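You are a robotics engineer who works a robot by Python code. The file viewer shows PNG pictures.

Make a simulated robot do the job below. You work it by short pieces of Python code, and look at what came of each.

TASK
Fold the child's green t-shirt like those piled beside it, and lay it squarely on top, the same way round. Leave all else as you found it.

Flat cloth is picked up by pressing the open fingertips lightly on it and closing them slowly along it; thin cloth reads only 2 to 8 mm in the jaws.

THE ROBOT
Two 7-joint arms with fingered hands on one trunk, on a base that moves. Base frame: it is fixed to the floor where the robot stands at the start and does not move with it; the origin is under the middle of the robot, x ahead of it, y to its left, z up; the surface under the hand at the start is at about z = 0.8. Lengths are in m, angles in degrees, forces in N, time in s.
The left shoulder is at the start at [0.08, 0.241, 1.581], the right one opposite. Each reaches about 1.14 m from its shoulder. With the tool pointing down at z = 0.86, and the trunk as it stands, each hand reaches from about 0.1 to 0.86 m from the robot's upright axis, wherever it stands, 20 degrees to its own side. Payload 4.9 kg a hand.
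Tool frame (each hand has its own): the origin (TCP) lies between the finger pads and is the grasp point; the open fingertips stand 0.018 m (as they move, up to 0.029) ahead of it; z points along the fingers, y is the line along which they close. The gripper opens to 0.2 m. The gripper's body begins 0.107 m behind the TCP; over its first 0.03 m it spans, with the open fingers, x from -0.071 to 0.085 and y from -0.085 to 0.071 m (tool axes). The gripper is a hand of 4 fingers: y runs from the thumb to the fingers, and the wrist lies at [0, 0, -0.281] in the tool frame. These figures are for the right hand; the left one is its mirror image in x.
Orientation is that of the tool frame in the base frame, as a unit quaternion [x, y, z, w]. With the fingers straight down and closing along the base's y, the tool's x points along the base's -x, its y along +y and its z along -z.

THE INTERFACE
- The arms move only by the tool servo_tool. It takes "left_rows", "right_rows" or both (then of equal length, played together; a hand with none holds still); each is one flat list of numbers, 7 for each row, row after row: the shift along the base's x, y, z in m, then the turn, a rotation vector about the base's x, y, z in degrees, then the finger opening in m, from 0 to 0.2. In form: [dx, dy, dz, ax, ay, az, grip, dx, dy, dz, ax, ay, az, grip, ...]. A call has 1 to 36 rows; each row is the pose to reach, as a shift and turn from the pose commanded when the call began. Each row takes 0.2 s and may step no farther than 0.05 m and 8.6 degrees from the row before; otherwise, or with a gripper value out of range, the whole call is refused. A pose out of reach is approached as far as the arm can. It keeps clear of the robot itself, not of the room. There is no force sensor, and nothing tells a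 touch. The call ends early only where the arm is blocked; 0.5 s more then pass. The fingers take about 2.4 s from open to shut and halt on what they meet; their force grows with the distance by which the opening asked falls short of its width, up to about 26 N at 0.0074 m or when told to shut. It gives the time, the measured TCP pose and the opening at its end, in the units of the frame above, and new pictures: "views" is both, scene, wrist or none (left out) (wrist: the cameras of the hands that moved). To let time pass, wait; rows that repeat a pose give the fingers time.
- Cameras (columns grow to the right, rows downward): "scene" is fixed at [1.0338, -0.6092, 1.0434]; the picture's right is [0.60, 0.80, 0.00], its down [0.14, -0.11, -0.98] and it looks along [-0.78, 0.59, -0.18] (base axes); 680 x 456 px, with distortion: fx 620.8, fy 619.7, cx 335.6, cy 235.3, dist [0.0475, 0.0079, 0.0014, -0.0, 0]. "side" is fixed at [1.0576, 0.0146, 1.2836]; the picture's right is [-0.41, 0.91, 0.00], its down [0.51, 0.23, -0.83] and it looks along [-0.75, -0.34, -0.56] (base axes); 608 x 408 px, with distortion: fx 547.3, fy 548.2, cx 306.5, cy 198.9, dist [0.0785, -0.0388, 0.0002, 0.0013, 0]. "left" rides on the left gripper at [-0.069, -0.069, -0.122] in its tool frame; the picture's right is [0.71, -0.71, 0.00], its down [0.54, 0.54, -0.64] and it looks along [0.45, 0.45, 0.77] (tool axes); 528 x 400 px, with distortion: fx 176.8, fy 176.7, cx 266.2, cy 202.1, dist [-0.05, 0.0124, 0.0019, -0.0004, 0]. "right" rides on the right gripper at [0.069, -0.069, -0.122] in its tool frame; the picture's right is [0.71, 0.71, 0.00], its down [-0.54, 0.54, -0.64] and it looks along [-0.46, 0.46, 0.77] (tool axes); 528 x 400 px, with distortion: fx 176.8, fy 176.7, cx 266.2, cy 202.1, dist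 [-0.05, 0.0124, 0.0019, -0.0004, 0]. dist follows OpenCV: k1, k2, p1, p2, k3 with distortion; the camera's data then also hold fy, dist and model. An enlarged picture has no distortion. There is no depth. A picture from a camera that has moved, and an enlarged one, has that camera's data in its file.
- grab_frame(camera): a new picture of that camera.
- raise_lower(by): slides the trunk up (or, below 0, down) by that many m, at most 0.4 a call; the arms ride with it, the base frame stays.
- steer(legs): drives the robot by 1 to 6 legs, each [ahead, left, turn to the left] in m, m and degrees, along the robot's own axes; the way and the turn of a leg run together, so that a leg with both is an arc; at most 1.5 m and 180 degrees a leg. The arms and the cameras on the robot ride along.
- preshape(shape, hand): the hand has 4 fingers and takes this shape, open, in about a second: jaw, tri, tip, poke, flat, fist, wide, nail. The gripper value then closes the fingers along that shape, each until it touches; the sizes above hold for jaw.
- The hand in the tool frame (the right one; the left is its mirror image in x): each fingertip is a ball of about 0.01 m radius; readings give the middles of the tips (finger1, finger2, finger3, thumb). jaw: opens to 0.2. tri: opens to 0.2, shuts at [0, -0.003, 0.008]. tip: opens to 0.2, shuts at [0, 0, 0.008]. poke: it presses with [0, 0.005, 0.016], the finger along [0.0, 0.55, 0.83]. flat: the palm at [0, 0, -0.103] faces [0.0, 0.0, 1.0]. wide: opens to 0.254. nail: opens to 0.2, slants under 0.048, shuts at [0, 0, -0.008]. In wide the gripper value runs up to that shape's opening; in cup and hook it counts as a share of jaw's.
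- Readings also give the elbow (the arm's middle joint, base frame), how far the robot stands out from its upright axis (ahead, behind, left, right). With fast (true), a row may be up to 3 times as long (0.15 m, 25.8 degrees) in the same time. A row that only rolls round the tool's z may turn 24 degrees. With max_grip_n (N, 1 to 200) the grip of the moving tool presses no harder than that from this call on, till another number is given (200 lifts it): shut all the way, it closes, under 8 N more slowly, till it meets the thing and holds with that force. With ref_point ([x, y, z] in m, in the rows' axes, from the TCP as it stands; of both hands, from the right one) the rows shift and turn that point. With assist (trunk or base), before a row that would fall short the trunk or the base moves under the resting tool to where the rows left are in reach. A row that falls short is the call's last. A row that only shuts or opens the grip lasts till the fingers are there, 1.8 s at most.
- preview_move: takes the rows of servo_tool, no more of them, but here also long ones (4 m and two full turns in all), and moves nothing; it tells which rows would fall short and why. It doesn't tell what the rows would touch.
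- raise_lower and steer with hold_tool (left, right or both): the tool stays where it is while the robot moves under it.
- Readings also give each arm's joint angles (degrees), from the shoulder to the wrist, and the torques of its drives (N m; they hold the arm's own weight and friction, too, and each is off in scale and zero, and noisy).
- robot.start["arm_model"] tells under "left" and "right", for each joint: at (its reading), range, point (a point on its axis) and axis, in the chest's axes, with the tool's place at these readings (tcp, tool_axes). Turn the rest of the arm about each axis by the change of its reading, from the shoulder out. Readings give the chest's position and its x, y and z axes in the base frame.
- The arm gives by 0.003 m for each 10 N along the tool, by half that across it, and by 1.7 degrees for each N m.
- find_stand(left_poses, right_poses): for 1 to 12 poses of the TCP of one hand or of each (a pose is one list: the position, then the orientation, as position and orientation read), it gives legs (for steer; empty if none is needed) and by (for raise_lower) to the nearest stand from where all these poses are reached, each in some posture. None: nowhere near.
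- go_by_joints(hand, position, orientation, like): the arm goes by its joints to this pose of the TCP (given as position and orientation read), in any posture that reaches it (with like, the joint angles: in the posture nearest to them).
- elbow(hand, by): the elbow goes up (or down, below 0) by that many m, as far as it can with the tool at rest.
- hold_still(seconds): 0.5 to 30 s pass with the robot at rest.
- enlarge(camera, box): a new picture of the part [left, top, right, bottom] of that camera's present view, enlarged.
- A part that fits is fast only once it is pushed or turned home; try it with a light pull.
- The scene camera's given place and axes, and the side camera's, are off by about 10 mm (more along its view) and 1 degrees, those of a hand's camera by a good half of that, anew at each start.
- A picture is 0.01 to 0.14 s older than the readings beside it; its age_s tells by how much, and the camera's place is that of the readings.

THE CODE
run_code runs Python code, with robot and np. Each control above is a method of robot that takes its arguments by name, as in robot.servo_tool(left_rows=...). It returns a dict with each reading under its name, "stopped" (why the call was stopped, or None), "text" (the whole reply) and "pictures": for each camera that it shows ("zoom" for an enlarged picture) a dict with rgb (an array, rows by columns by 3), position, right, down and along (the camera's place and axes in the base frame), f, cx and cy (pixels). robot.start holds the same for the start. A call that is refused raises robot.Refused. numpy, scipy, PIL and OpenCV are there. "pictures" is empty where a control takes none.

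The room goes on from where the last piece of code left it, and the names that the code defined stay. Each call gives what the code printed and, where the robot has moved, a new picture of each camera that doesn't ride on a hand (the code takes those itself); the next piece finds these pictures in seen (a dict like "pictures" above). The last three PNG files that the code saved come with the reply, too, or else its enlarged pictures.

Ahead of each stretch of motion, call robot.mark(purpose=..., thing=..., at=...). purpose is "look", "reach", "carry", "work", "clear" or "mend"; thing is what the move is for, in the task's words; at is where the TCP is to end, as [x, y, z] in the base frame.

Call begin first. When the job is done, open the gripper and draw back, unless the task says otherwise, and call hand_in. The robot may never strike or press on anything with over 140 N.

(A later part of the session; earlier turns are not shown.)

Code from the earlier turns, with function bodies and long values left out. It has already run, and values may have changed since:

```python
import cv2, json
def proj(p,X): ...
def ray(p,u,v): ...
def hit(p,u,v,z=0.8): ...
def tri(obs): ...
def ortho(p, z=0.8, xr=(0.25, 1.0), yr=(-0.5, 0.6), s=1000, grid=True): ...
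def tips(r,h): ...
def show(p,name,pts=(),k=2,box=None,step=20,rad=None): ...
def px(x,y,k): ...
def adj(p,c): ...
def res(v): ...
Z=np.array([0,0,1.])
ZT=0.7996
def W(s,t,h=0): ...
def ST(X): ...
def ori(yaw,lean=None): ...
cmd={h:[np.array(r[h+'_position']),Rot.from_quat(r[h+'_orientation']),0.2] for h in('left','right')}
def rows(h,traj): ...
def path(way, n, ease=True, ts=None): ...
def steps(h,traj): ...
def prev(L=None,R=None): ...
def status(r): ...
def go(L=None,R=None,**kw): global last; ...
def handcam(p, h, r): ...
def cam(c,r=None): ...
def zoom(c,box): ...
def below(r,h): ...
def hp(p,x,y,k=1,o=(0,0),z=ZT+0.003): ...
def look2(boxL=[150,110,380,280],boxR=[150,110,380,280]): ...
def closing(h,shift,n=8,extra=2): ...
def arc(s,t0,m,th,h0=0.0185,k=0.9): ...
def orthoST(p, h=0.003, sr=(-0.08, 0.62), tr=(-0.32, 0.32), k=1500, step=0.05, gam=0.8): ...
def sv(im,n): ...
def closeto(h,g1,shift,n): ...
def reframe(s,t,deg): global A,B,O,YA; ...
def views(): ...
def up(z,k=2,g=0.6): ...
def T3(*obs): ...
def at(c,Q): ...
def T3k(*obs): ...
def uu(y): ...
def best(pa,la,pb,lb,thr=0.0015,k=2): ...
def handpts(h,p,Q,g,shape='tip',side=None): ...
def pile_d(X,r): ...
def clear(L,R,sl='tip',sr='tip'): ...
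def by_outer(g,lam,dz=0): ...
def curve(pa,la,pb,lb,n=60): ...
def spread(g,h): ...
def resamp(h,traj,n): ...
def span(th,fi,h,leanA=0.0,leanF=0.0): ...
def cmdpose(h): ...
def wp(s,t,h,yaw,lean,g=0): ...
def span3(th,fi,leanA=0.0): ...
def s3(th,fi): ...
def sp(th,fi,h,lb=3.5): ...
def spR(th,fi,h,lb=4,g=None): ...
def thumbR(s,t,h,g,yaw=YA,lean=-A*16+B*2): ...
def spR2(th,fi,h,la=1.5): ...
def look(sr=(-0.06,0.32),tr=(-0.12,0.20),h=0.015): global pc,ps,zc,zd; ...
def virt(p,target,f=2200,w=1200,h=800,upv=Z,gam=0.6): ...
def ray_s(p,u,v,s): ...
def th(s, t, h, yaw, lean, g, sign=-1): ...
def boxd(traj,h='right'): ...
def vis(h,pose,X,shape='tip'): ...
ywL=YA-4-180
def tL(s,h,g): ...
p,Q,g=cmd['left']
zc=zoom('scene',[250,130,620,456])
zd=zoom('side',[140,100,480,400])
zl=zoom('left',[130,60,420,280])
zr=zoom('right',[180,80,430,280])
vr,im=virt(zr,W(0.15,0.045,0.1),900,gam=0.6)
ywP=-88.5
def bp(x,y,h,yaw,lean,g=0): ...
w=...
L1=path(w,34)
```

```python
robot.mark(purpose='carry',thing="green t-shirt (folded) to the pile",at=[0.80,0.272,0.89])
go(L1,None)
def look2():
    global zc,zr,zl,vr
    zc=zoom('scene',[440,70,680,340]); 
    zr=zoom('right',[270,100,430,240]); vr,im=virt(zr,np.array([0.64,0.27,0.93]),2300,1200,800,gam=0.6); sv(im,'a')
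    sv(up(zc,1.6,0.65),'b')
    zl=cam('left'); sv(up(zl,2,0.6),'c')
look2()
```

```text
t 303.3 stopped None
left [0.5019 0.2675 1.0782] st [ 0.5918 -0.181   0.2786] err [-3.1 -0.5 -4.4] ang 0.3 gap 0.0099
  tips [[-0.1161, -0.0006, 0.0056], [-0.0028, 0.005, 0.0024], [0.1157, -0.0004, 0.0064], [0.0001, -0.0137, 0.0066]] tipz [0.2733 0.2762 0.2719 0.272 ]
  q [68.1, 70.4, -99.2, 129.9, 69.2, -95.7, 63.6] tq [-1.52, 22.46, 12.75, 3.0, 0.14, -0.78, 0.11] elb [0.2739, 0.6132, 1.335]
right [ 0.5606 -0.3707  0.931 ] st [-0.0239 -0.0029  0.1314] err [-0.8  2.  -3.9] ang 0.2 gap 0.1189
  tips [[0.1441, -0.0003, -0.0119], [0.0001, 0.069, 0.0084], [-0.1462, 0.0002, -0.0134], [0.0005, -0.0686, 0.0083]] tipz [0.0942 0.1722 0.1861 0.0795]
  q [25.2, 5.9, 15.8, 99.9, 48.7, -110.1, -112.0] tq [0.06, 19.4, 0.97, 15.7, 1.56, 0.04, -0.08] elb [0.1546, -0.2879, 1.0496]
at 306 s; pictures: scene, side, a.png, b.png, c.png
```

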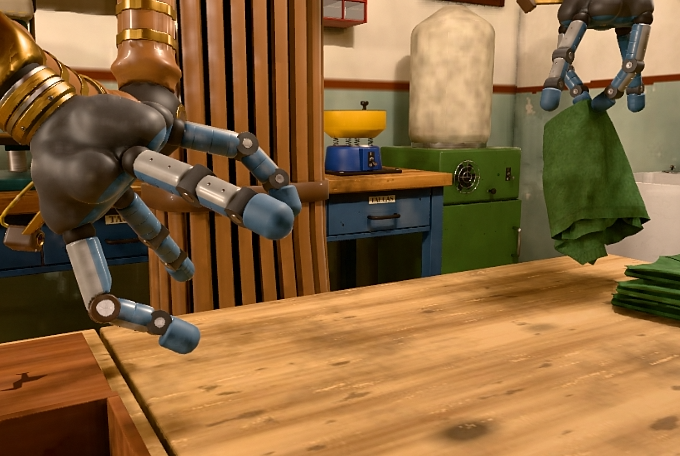

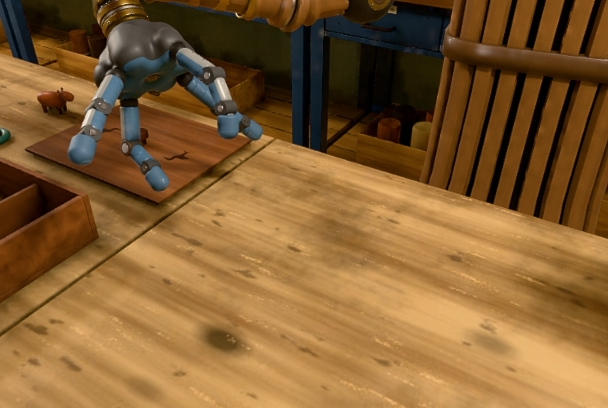

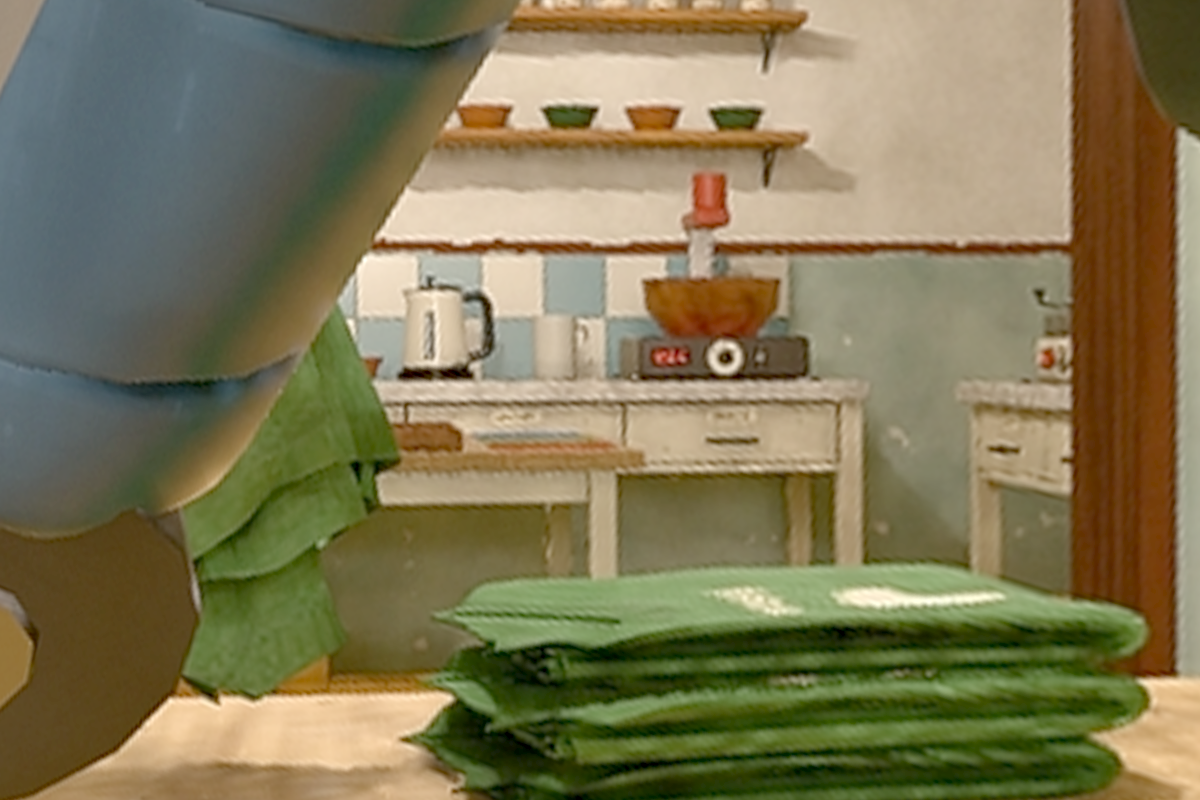

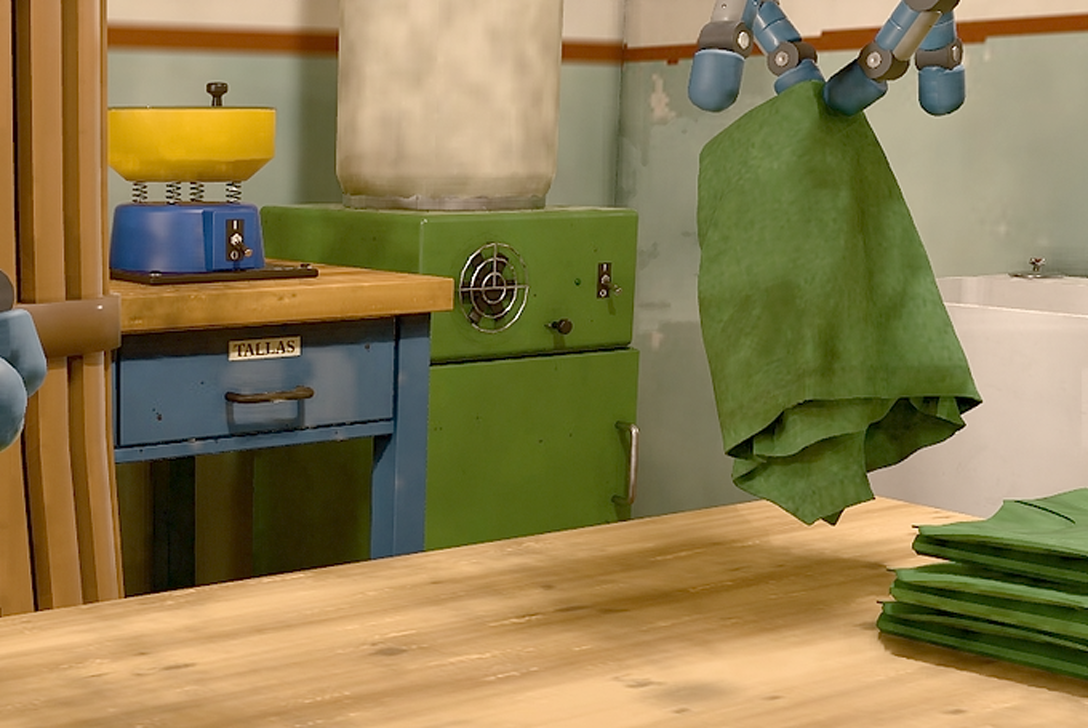

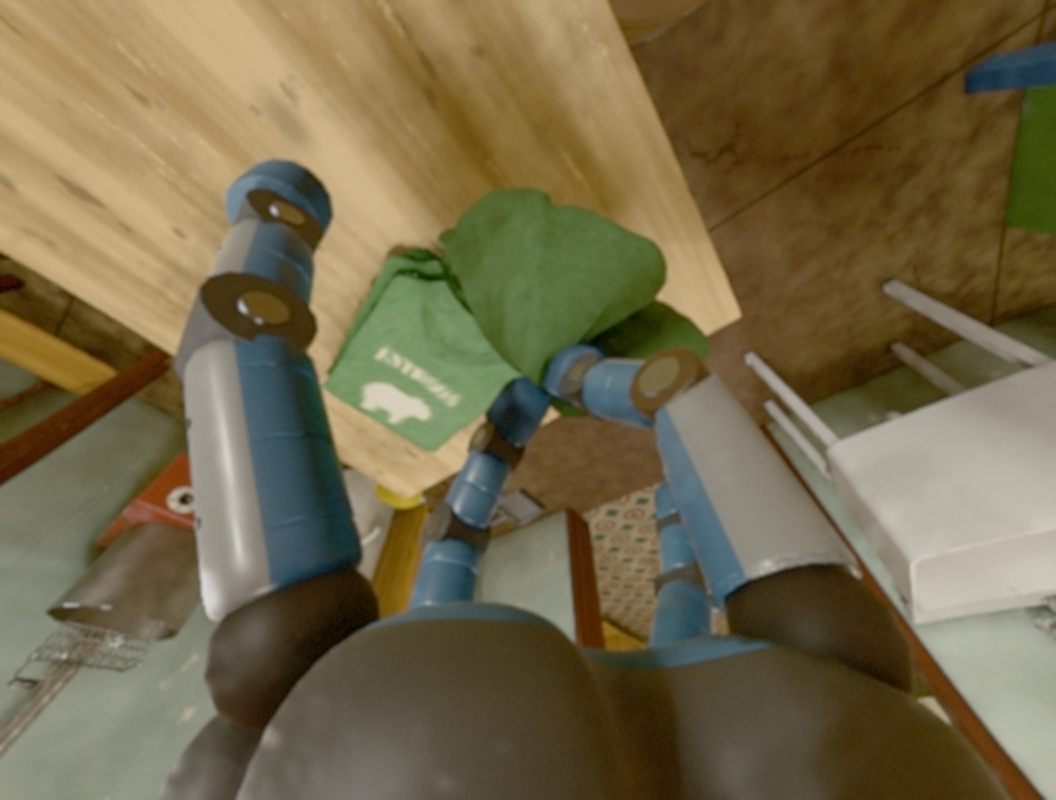

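```python
zc=zoom('scene',[530,170,670,280]); sv(up(zc,1.8,0.6),'a')
zr=zoom('right',[330,120,410,200]); vr,im=virt(zr,np.array([0.54,0.27,0.89]),4200,1200,800,gam=0.6); sv(im,'b')
zl=zoom('left',[200,80,370,220]); sv(ortho(dict(zl,rgb=(255*(zl['rgb']/255.)**0.6).astype('u1')),0.87,(0.33,0.68),(0.08,0.48),2200),'c')
```

```text
at 306 s; pictures: a.png, b.png, c.png
```

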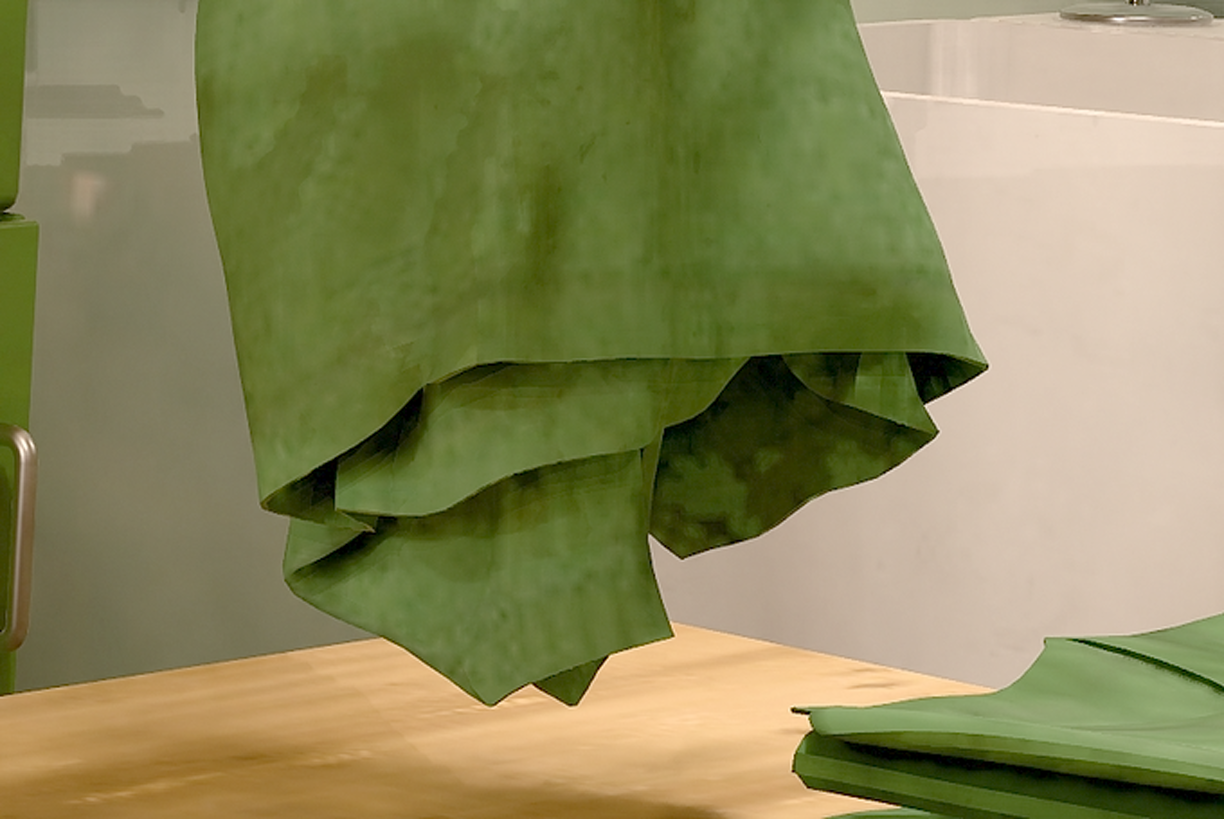

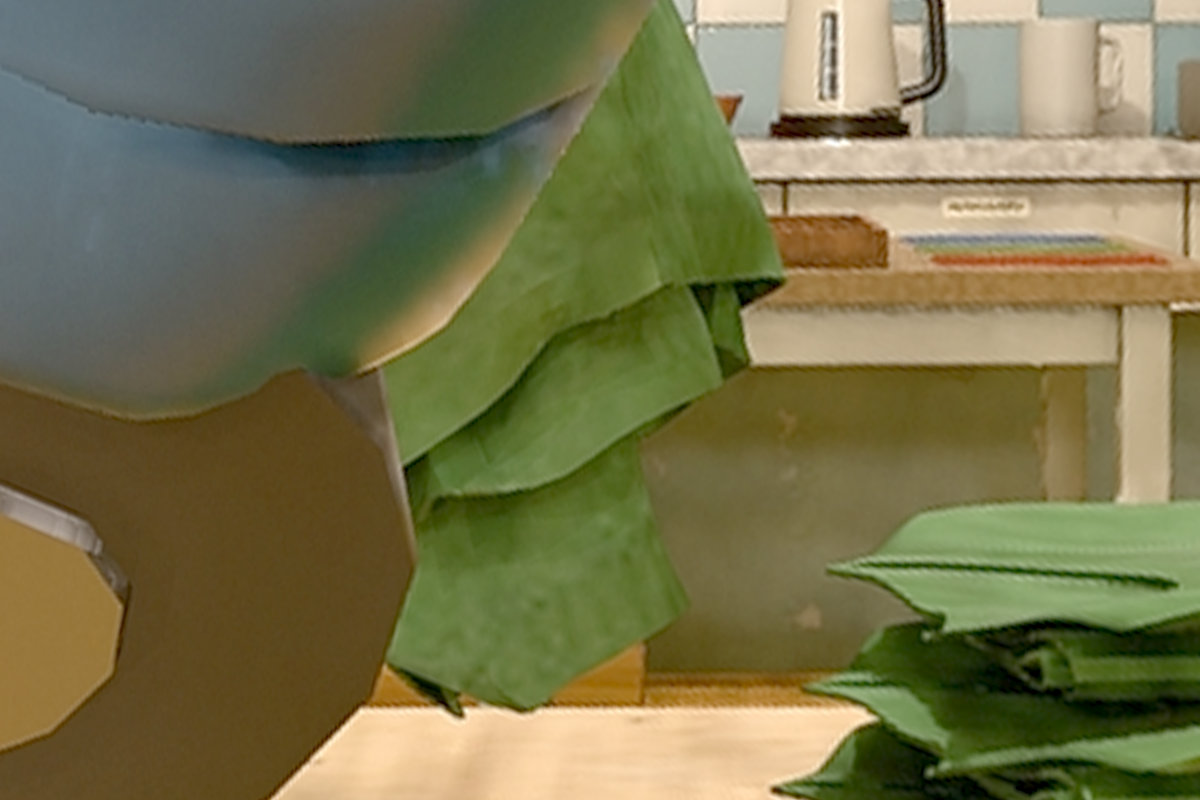

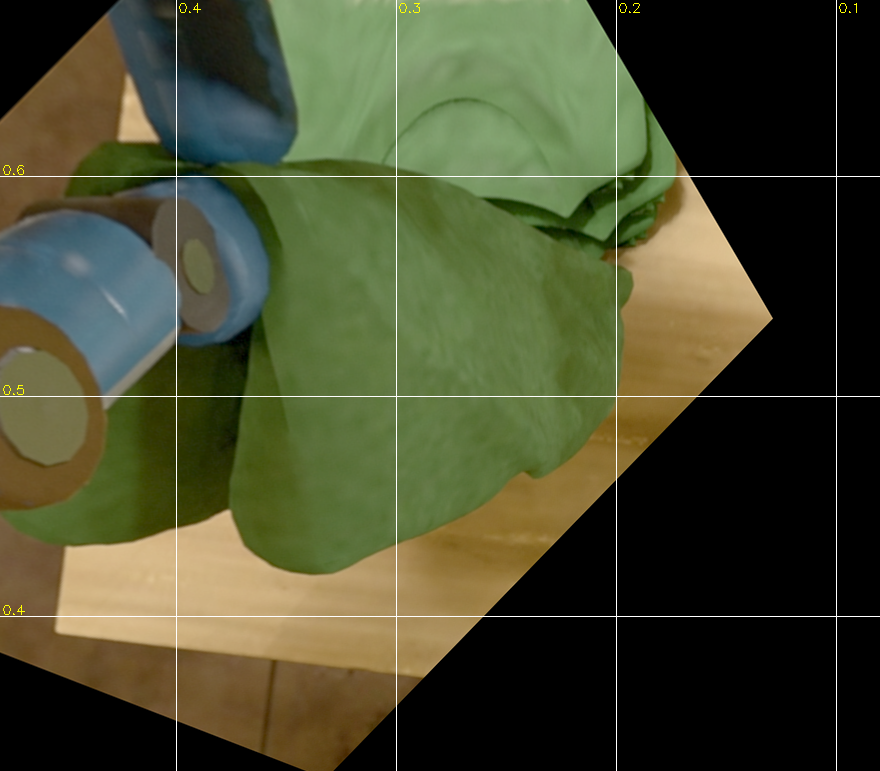

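```python
def T3b(*obs):
    X,e=tri([(p,*px(x,y,k)) for p,x,y,k in obs]); return (X-np.array([0,0,ZT])).round(4),e
for nm,o in dict(neckR=((zc,493,705,1.8),(vr,530,711,1)),neckL=((zc,575,705,1.8),(vr,461,716,1)),neckMid=((zc,673,636,1.8),(vr,689,607,1)),
  hemF=((zc,988,367,1.8),(vr,785,280,1)),hemB=((zc,938,432,1.8),(vr,750,362,1)),hemK=((zc,428,385,1.8),(vr,548,343,1)),bk=((zc,660,430,1.8),(vr,722,385,1)),hemR=((zc,263,503,1.8),(vr,380,480,1)),
  pileNeckL=((zc,1047,639,1.8),(vr,830,569,1)),pileNeckR=((zc,792,710,1.8),(vr,943,617,1))).items():
    print(nm,T3b(*o))
print(vr['position'],zl['position'])
```

```text
neckR (array([0.5237, 0.2311, 0.0387]), [0.0008, 0.0008])
neckL (array([0.5153, 0.2764, 0.031 ]), [0.0012, 0.0012])
neckMid (array([0.553 , 0.2443, 0.0555]), [0.0001, 0.0001])
hemF (array([0.5796, 0.3051, 0.1086]), [0.002, 0.002])
hemB (array([0.5724, 0.3025, 0.0939]), [0.0011, 0.0011])
hemK (array([0.5236, 0.1999, 0.1054]), [0.0005, 0.0005])
bk (array([0.5562, 0.2277, 0.0973]), [0.0014, 0.0014])
hemR (array([0.4958, 0.1895, 0.0816]), [0.002, 0.002])
pileNeckL (array([0.5905, 0.3179, 0.0527]), [0.001, 0.001])
pileNeckR (array([0.5931, 0.2151, 0.0546]), [0.0023, 0.0023])
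[ 0.45702754 -0.48502517  0.94432969] [0.4377589  0.18932958 1.19915286]
at 306 s; pictures: none, as the robot has not moved
```

```python
w=[cmd['left'],bp(0.507,0.270,0.262,ywP+16,[0,0,0]),bp(0.520,0.271,0.238,ywP+25,[0,0,0]),bp(0.545,0.271,0.219,ywP+25,[0,0,0]),bp(0.580,0.271,0.213,ywP+24,[0,0,0])]
L1=path(w,13)
print(steps('left',L1)); prev(L1,None)
go(L1,None)
def look2():
    global zc,zr,zl,vr
    zc=zoom('scene',[530,130,680,340]); sv(up(zc,1.8,0.6),'b')
    zr=zoom('right',[290,110,410,230]); vr,im=virt(zr,np.array([0.66,0.27,0.90]),2600,1200,800,gam=0.6); sv(im,'a')
    zl=zoom('left',[150,40,400,260]); sv(up(zl,2,0.6),'c')
look2()
```

```text
(np.float64(0.0193), np.float64(3.5))
every row is in reach
left fingertips at the last pose, as now bent (base frame): [[0.629, 0.166, 1.011], [0.585, 0.27, 1.013], [0.529, 0.376, 1.01], [0.566, 0.265, 1.009]]
t 309.4 stopped None
left [0.58   0.2704 1.0157] st [ 0.6094 -0.1049  0.2161] err [ 0.  -0.6 -4.9] ang 0.4 gap 0.0094
  tips [[-0.1161, -0.0006, 0.0056], [-0.0046, 0.0052, 0.0029], [0.1157, -0.0004, 0.0064], [0.0001, -0.0137, 0.0066]] tipz [0.2111 0.2132 0.2091 0.2096]
  q [63.1, 64.7, -98.9, 115.1, 63.4, -92.8, 78.7] tq [-0.73, 24.0, 12.95, 4.02, 0.1, -0.54, 0.09] elb [0.2982, 0.5829, 1.2947]
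right [ 0.5608 -0.3708  0.9308] st [-0.024  -0.0027  0.1312] err [-0.6  1.9 -4.1] ang 0.2 gap 0.1189
  tips [[0.1441, -0.0003, -0.0119], [0.0001, 0.069, 0.0084], [-0.1462, 0.0002, -0.0134], [0.0005, -0.0686, 0.0083]] tipz [0.094  0.172  0.1859 0.0793]
  q [25.2, 5.9, 15.8, 99.9, 48.7, -110.1, -112.0] tq [-0.44, 19.26, 1.36, 15.85, 1.77, -0.1, -0.18] elb [0.1546, -0.2879, 1.0496]
at 310 s; pictures: scene, side, b.png, a.png, c.png
```

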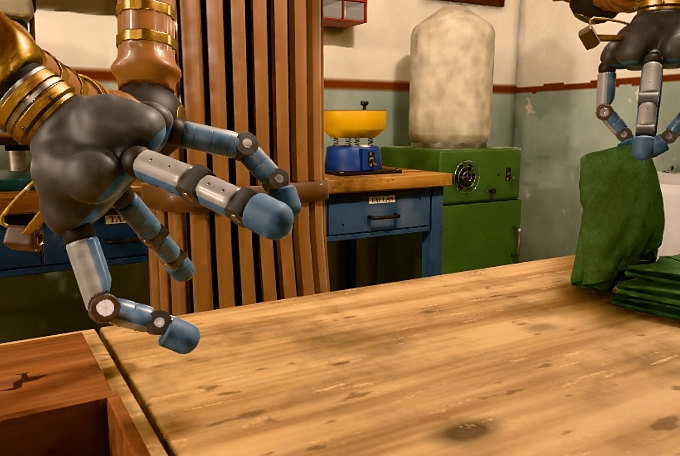

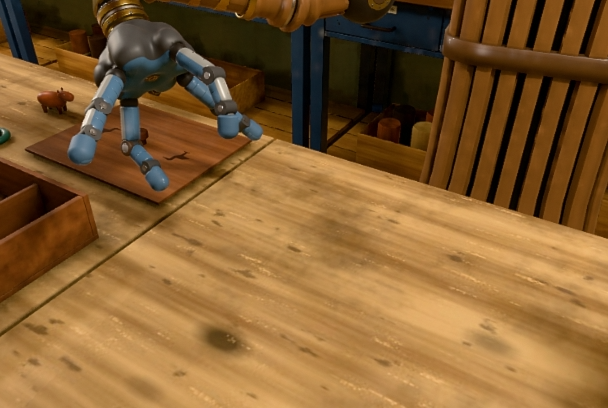

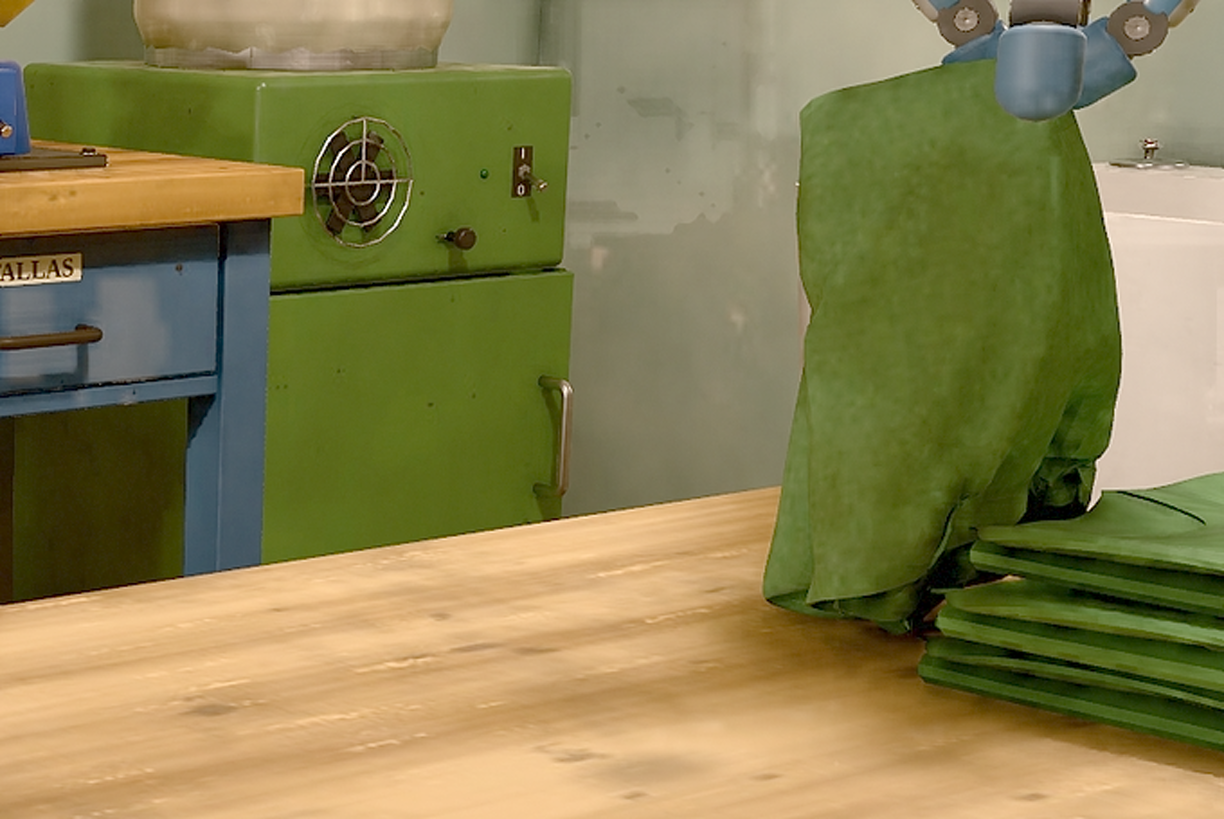

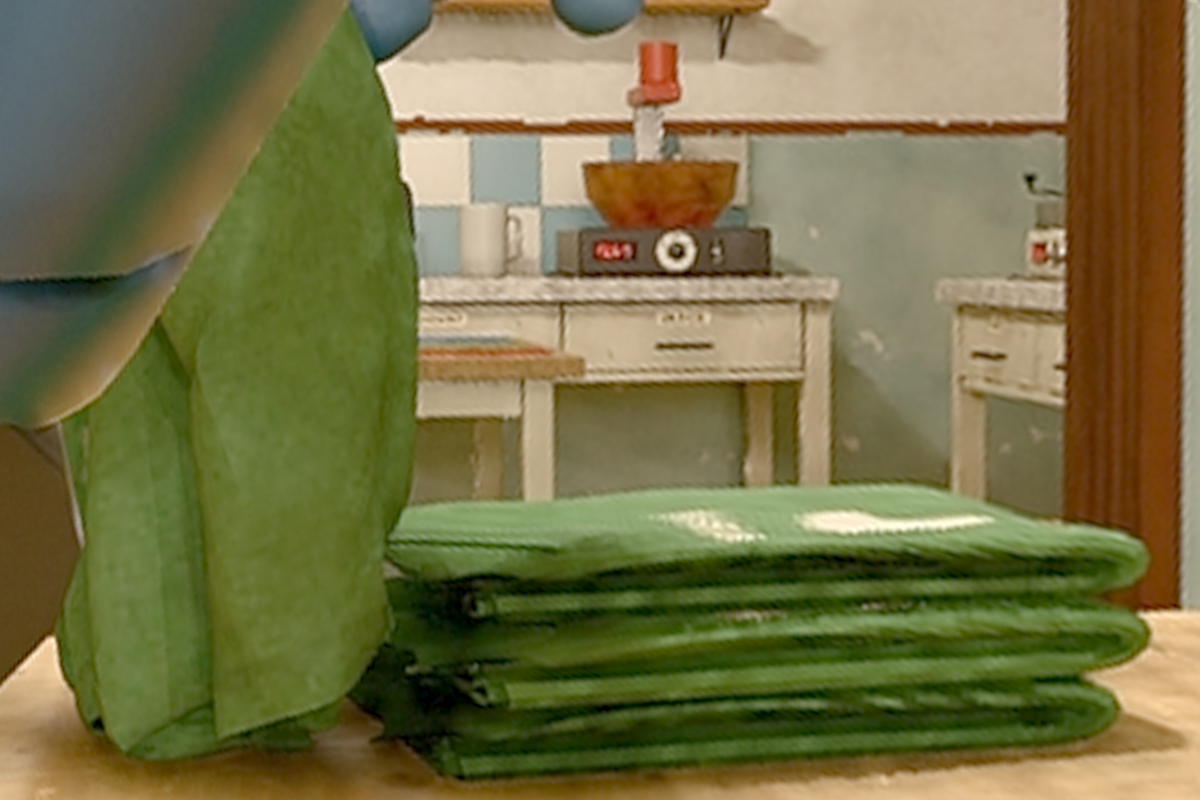

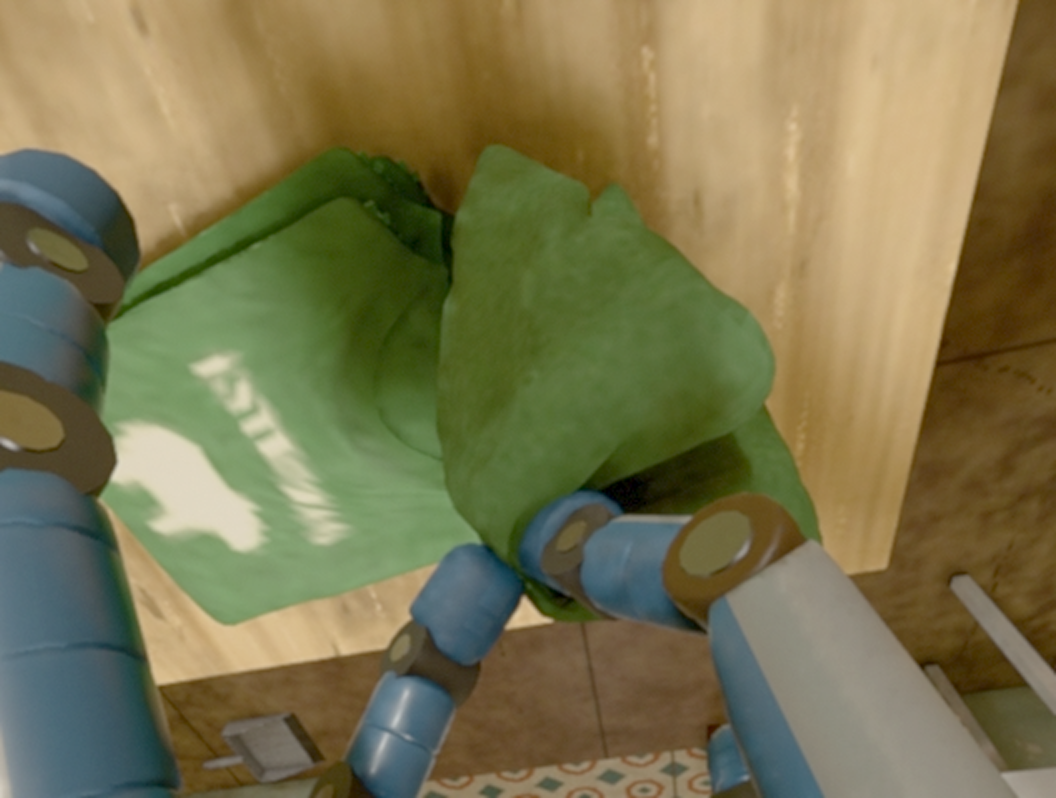

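```python
w=[cmd['left'],bp(0.63,0.271,0.212,ywP+21,[0,0,0]),bp(0.675,0.271,0.198,ywP+17,[1,0,0]),bp(0.715,0.271,0.172,ywP+13,[3,0,0])]
L1=path(w,10)
print(steps('left',L1)); prev(L1,None)
go(L1,None)
look2()
```

```text
(np.float64(0.0183), np.float64(1.6))
every row is in reach
left fingertips at the last pose, as now bent (base frame): [[0.743, 0.159, 0.968], [0.72, 0.268, 0.972], [0.685, 0.383, 0.971], [0.701, 0.267, 0.969]]
t 312.2 stopped None
left [0.7143 0.2701 0.9753] st [0.6344 0.0271 0.1757] err [-1.1 -0.9 -4.3] ang 0.1 gap 0.0097
  tips [[-0.1161, -0.0006, 0.0056], [-0.0046, 0.0052, 0.0029], [0.1157, -0.0004, 0.0064], [0.0001, -0.0137, 0.0066]] tipz [0.1687 0.1725 0.1708 0.1698]
  q [46.7, 66.5, -93.7, 86.0, 68.7, -87.2, 55.5] tq [-0.27, 30.56, 13.86, 3.01, 0.14, -0.66, 0.1] elb [0.3882, 0.5125, 1.3106]
right [ 0.5607 -0.371   0.9308] st [-0.0242 -0.0028  0.1312] err [-0.7  1.7 -4.1] ang 0.2 gap 0.1189
  tips [[0.1441, -0.0003, -0.0119], [0.0001, 0.069, 0.0084], [-0.1462, 0.0002, -0.0134], [0.0005, -0.0686, 0.0083]] tipz [0.094  0.172  0.1859 0.0793]
  q [25.2, 5.8, 15.8, 99.9, 48.7, -110.1, -112.1] tq [-0.18, 18.97, 1.6, 16.03, 1.59, -0.14, -0.07] elb [0.1509, -0.2883, 1.0505]
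at 312 s; pictures: scene, side, b.png, a.png, c.png
```

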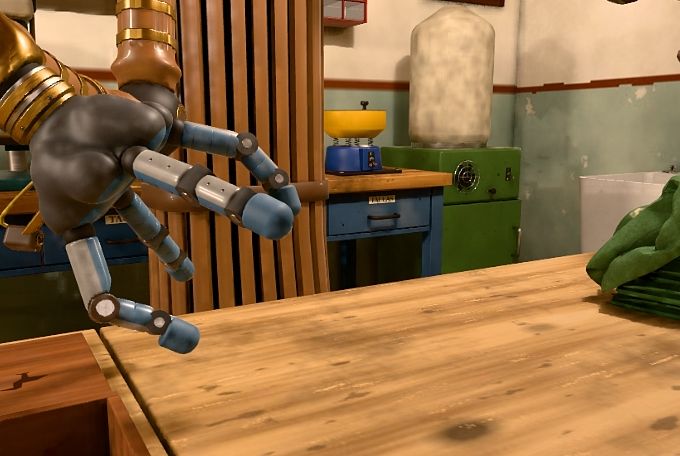

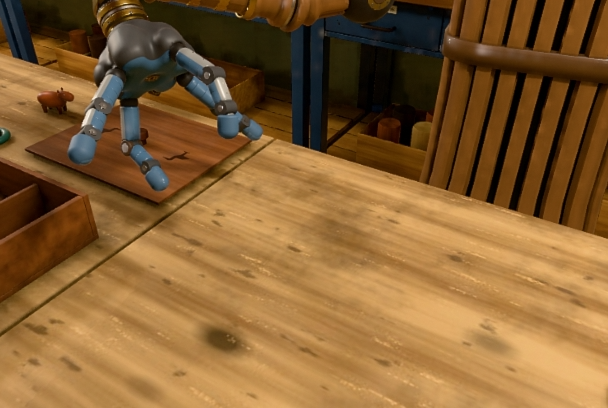

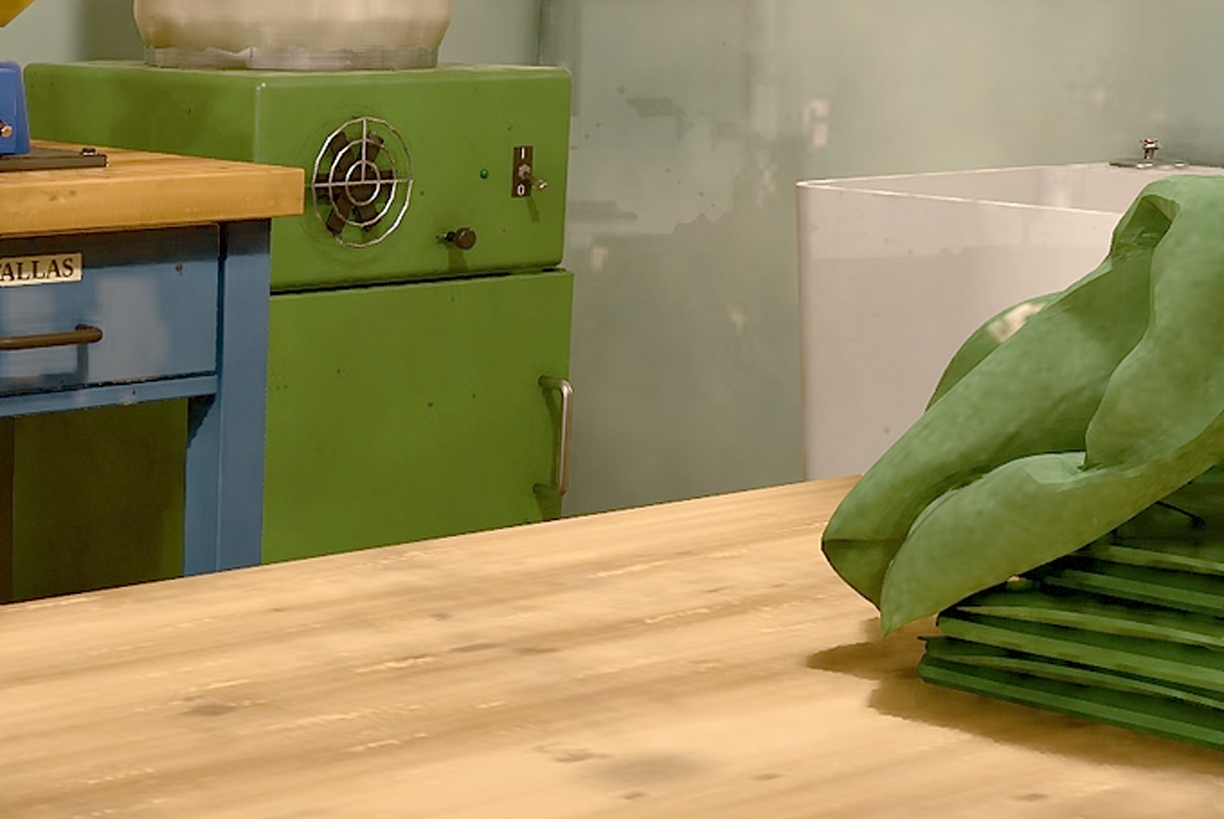

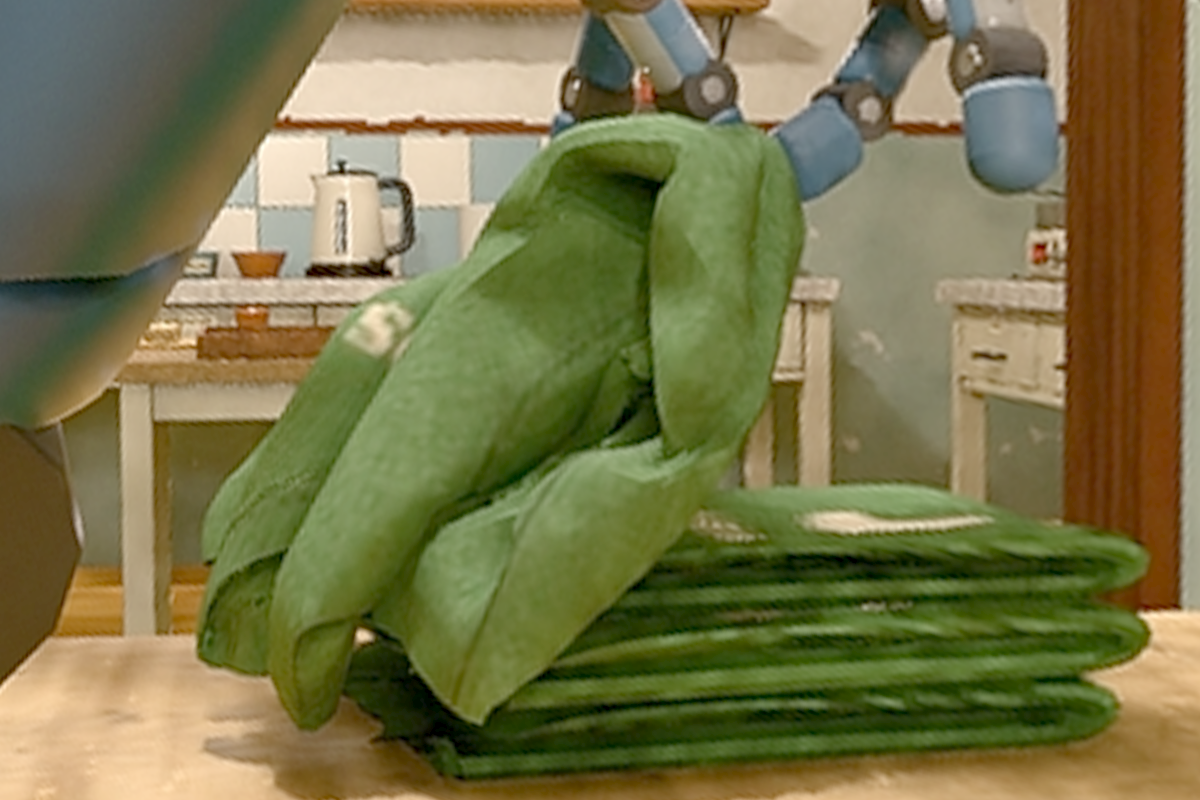

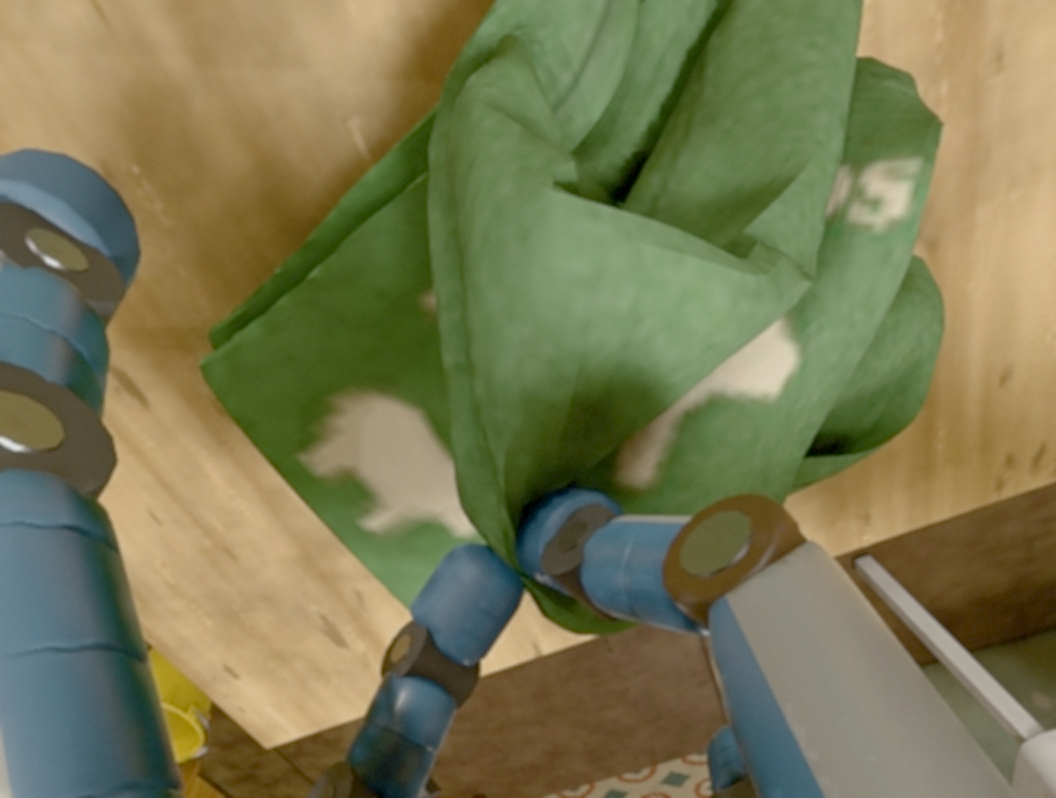

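```python
pl=cam('left'); sv(up(pl,2,0.6),'a')
zl=zoom('left',[200,0,440,230]); vq,im=virt(zl,np.array([0.64,0.26,0.89]),900,1200,900,upv=np.array([1.,0,0])); sv(im,'b')
print(pl['position'])
zr=zoom('right',[320,130,400,200]); vr,im=virt(zr,np.array([0.63,0.24,0.88]),4200,1200,900,gam=0.6); sv(im,'c')
```

```text
[0.67354071 0.17997933 1.09648122]
at 312 s; pictures: a.png, b.png, c.png
```

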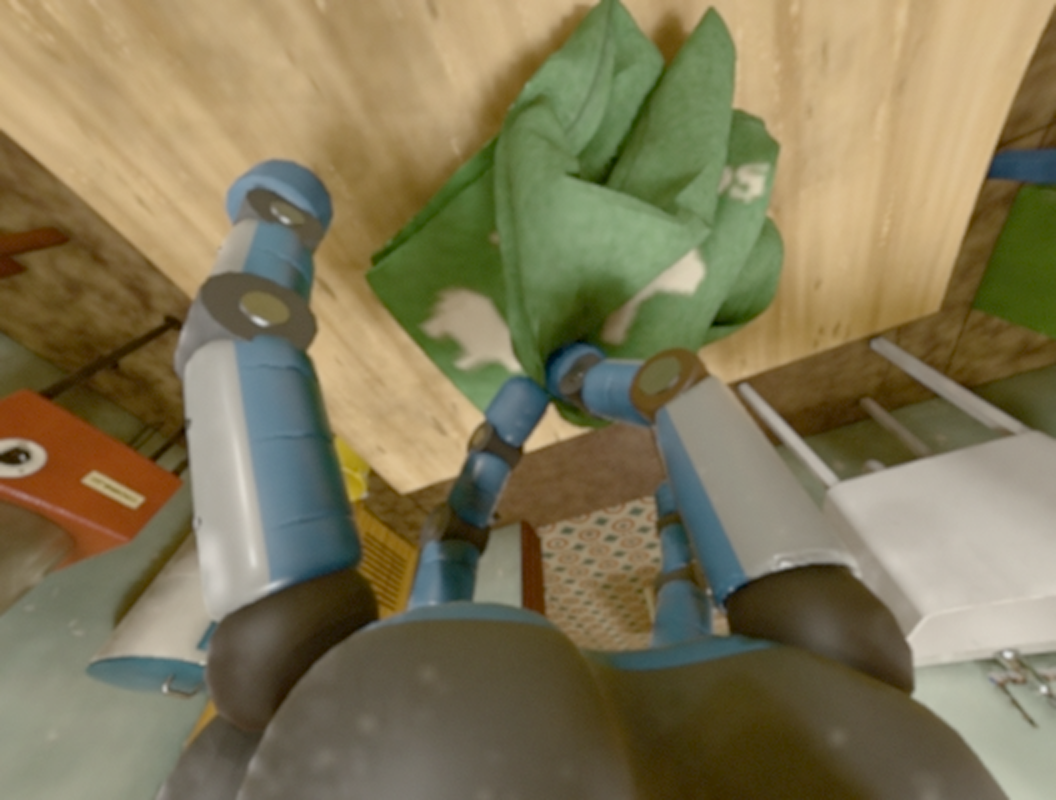

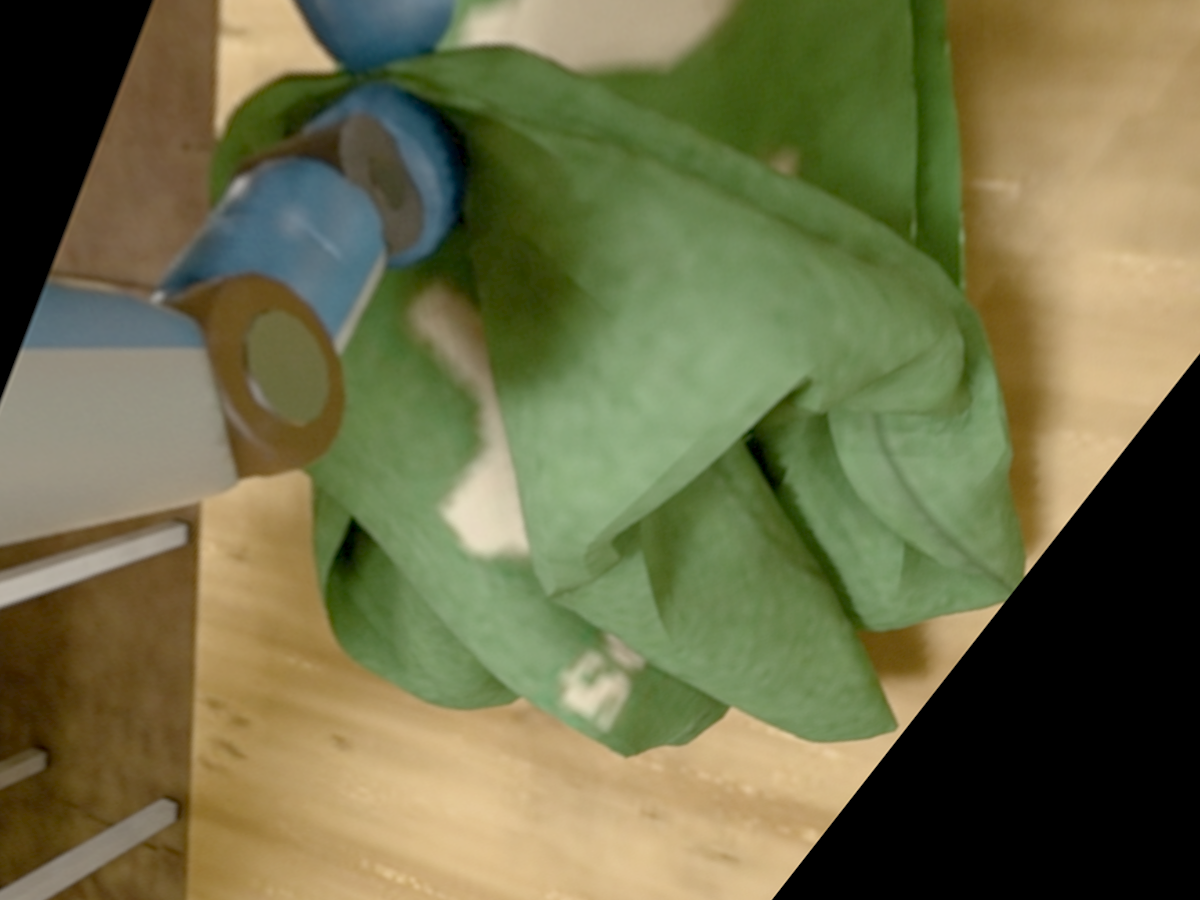

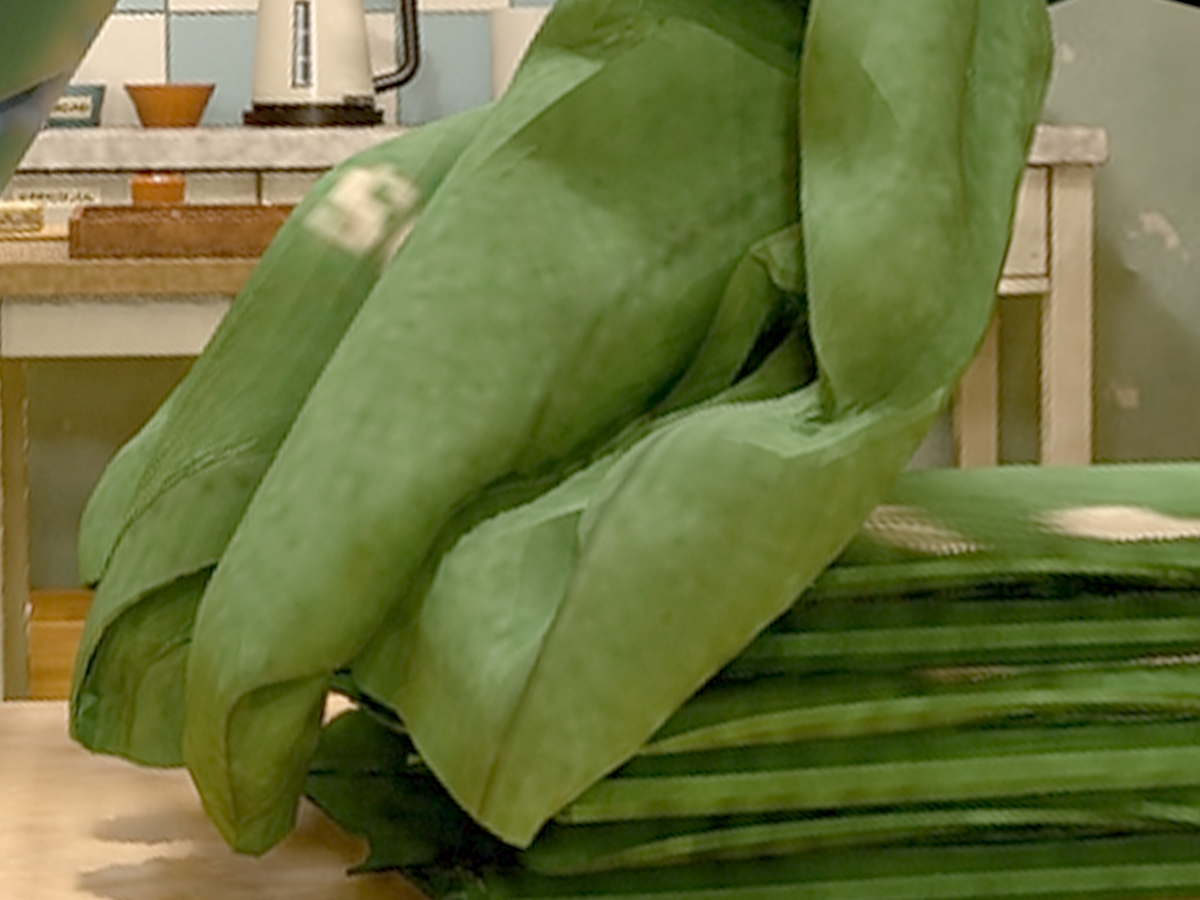

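```python
for nm,o in dict(flapCorner=((vr,525,846,1),(zc,885,636,1.8),(vq,1010,595,1)),shoulderR=((vr,255,854,1),(vq,897,728,1)),kink=((vr,825,410,1),(zc,1088,467,1.8)),kink2=((vr,825,410,1),(vq,810,400,1)),
  S=((vr,355,205,1),(zc,1010,322,1.8),(vq,597,690,1)),lowL=((vr,78,745,1),(vq,627,755,1)),topCorner=((zc,1150,195,1.8),(vq,550,595,1)),flapIn=((vr,415,730,1),(vq,870,628,1))).items():
    print(nm,T3b(*o))
```

```text
flapCorner (array([0.5964, 0.1597, 0.024 ]), [0.0022, 0.0012, 0.0022])
shoulderR (array([0.5544, 0.1878, 0.0224]), [0.0056, 0.0056])
kink (array([0.6523, 0.1735, 0.091 ]), [0.0011, 0.0011])
kink2 (array([0.658 , 0.2079, 0.09  ]), [0.004, 0.004])
S (array([0.5881, 0.2474, 0.1228]), [0.0015, 0.0029, 0.0038])
lowL (array([0.5344, 0.2716, 0.0294]), [0.0066, 0.0066])
topCorner (array([0.6319, 0.2371, 0.1729]), [0.002, 0.002])
flapIn (array([0.5863, 0.1968, 0.0386]), [0.0017, 0.0017])
at 312 s; pictures: none, as the robot has not moved
```

```python
w=[cmd['left'],bp(0.752,0.272,0.145,ywP+9,[5,0,0]),bp(0.783,0.272,0.115,ywP+4,[8,0,0]),bp(0.80,0.272,0.098,ywP,[10,0,0])]
L1=path(w,9)
print(steps('left',L1)); prev(L1,None)
go(L1,None)
def look3():
    global zc,zr,zl,vr,vq,pl
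    zc=zoom('scene',[570,215,680,335]); sv(up(zc,1.5,0.6),'c')
    zr=zoom('right',[290,115,405,215]); vr,im=virt(zr,np.array([0.69,0.25,0.87]),2900,1300,700,gam=0.6); sv(im,'a')
    pl=cam('left'); sv(up(pl,2,0.6),'b')
look3()
```

```text
(np.float64(0.0161), np.float64(2.1))
every row is in reach
left fingertips at the last pose, as now bent (base frame): [[0.803, 0.156, 0.895], [0.805, 0.268, 0.898], [0.796, 0.388, 0.896], [0.786, 0.272, 0.897]]
t 314.7 stopped None
left [0.7985 0.2731 0.9027] st [0.6532 0.1092 0.1031] err [-2.9  1.1 -2.8] ang 0.4 gap 0.0094
  tips [[-0.1161, -0.0006, 0.0056], [-0.0046, 0.0052, 0.0029], [0.1157, -0.0004, 0.0064], [0.0001, -0.0137, 0.0066]] tipz [0.0978 0.0993 0.0968 0.099 ]
  q [26.1, 66.0, -89.6, 45.6, 76.0, -83.0, 22.7] tq [-0.83, 37.56, 9.47, 1.31, 0.21, -0.86, 0.03] elb [0.4665, 0.3802, 1.3064]
right [ 0.562  -0.3726  0.9308] st [-0.0255 -0.0012  0.1312] err [ 0.6  0.1 -4.1] ang 0.2 gap 0.1189
  tips [[0.1441, -0.0003, -0.0119], [0.0001, 0.069, 0.0084], [-0.1462, 0.0002, -0.0134], [0.0005, -0.0686, 0.0083]] tipz [0.094  0.172  0.1859 0.0793]
  q [25.2, 5.8, 15.8, 100.1, 48.8, -110.2, -112.0] tq [0.43, 19.38, 1.33, 15.81, 1.71, -0.17, -0.11] elb [0.1533, -0.2851, 1.0476]
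at 315 s; pictures: scene, side, c.png, a.png, b.png
```

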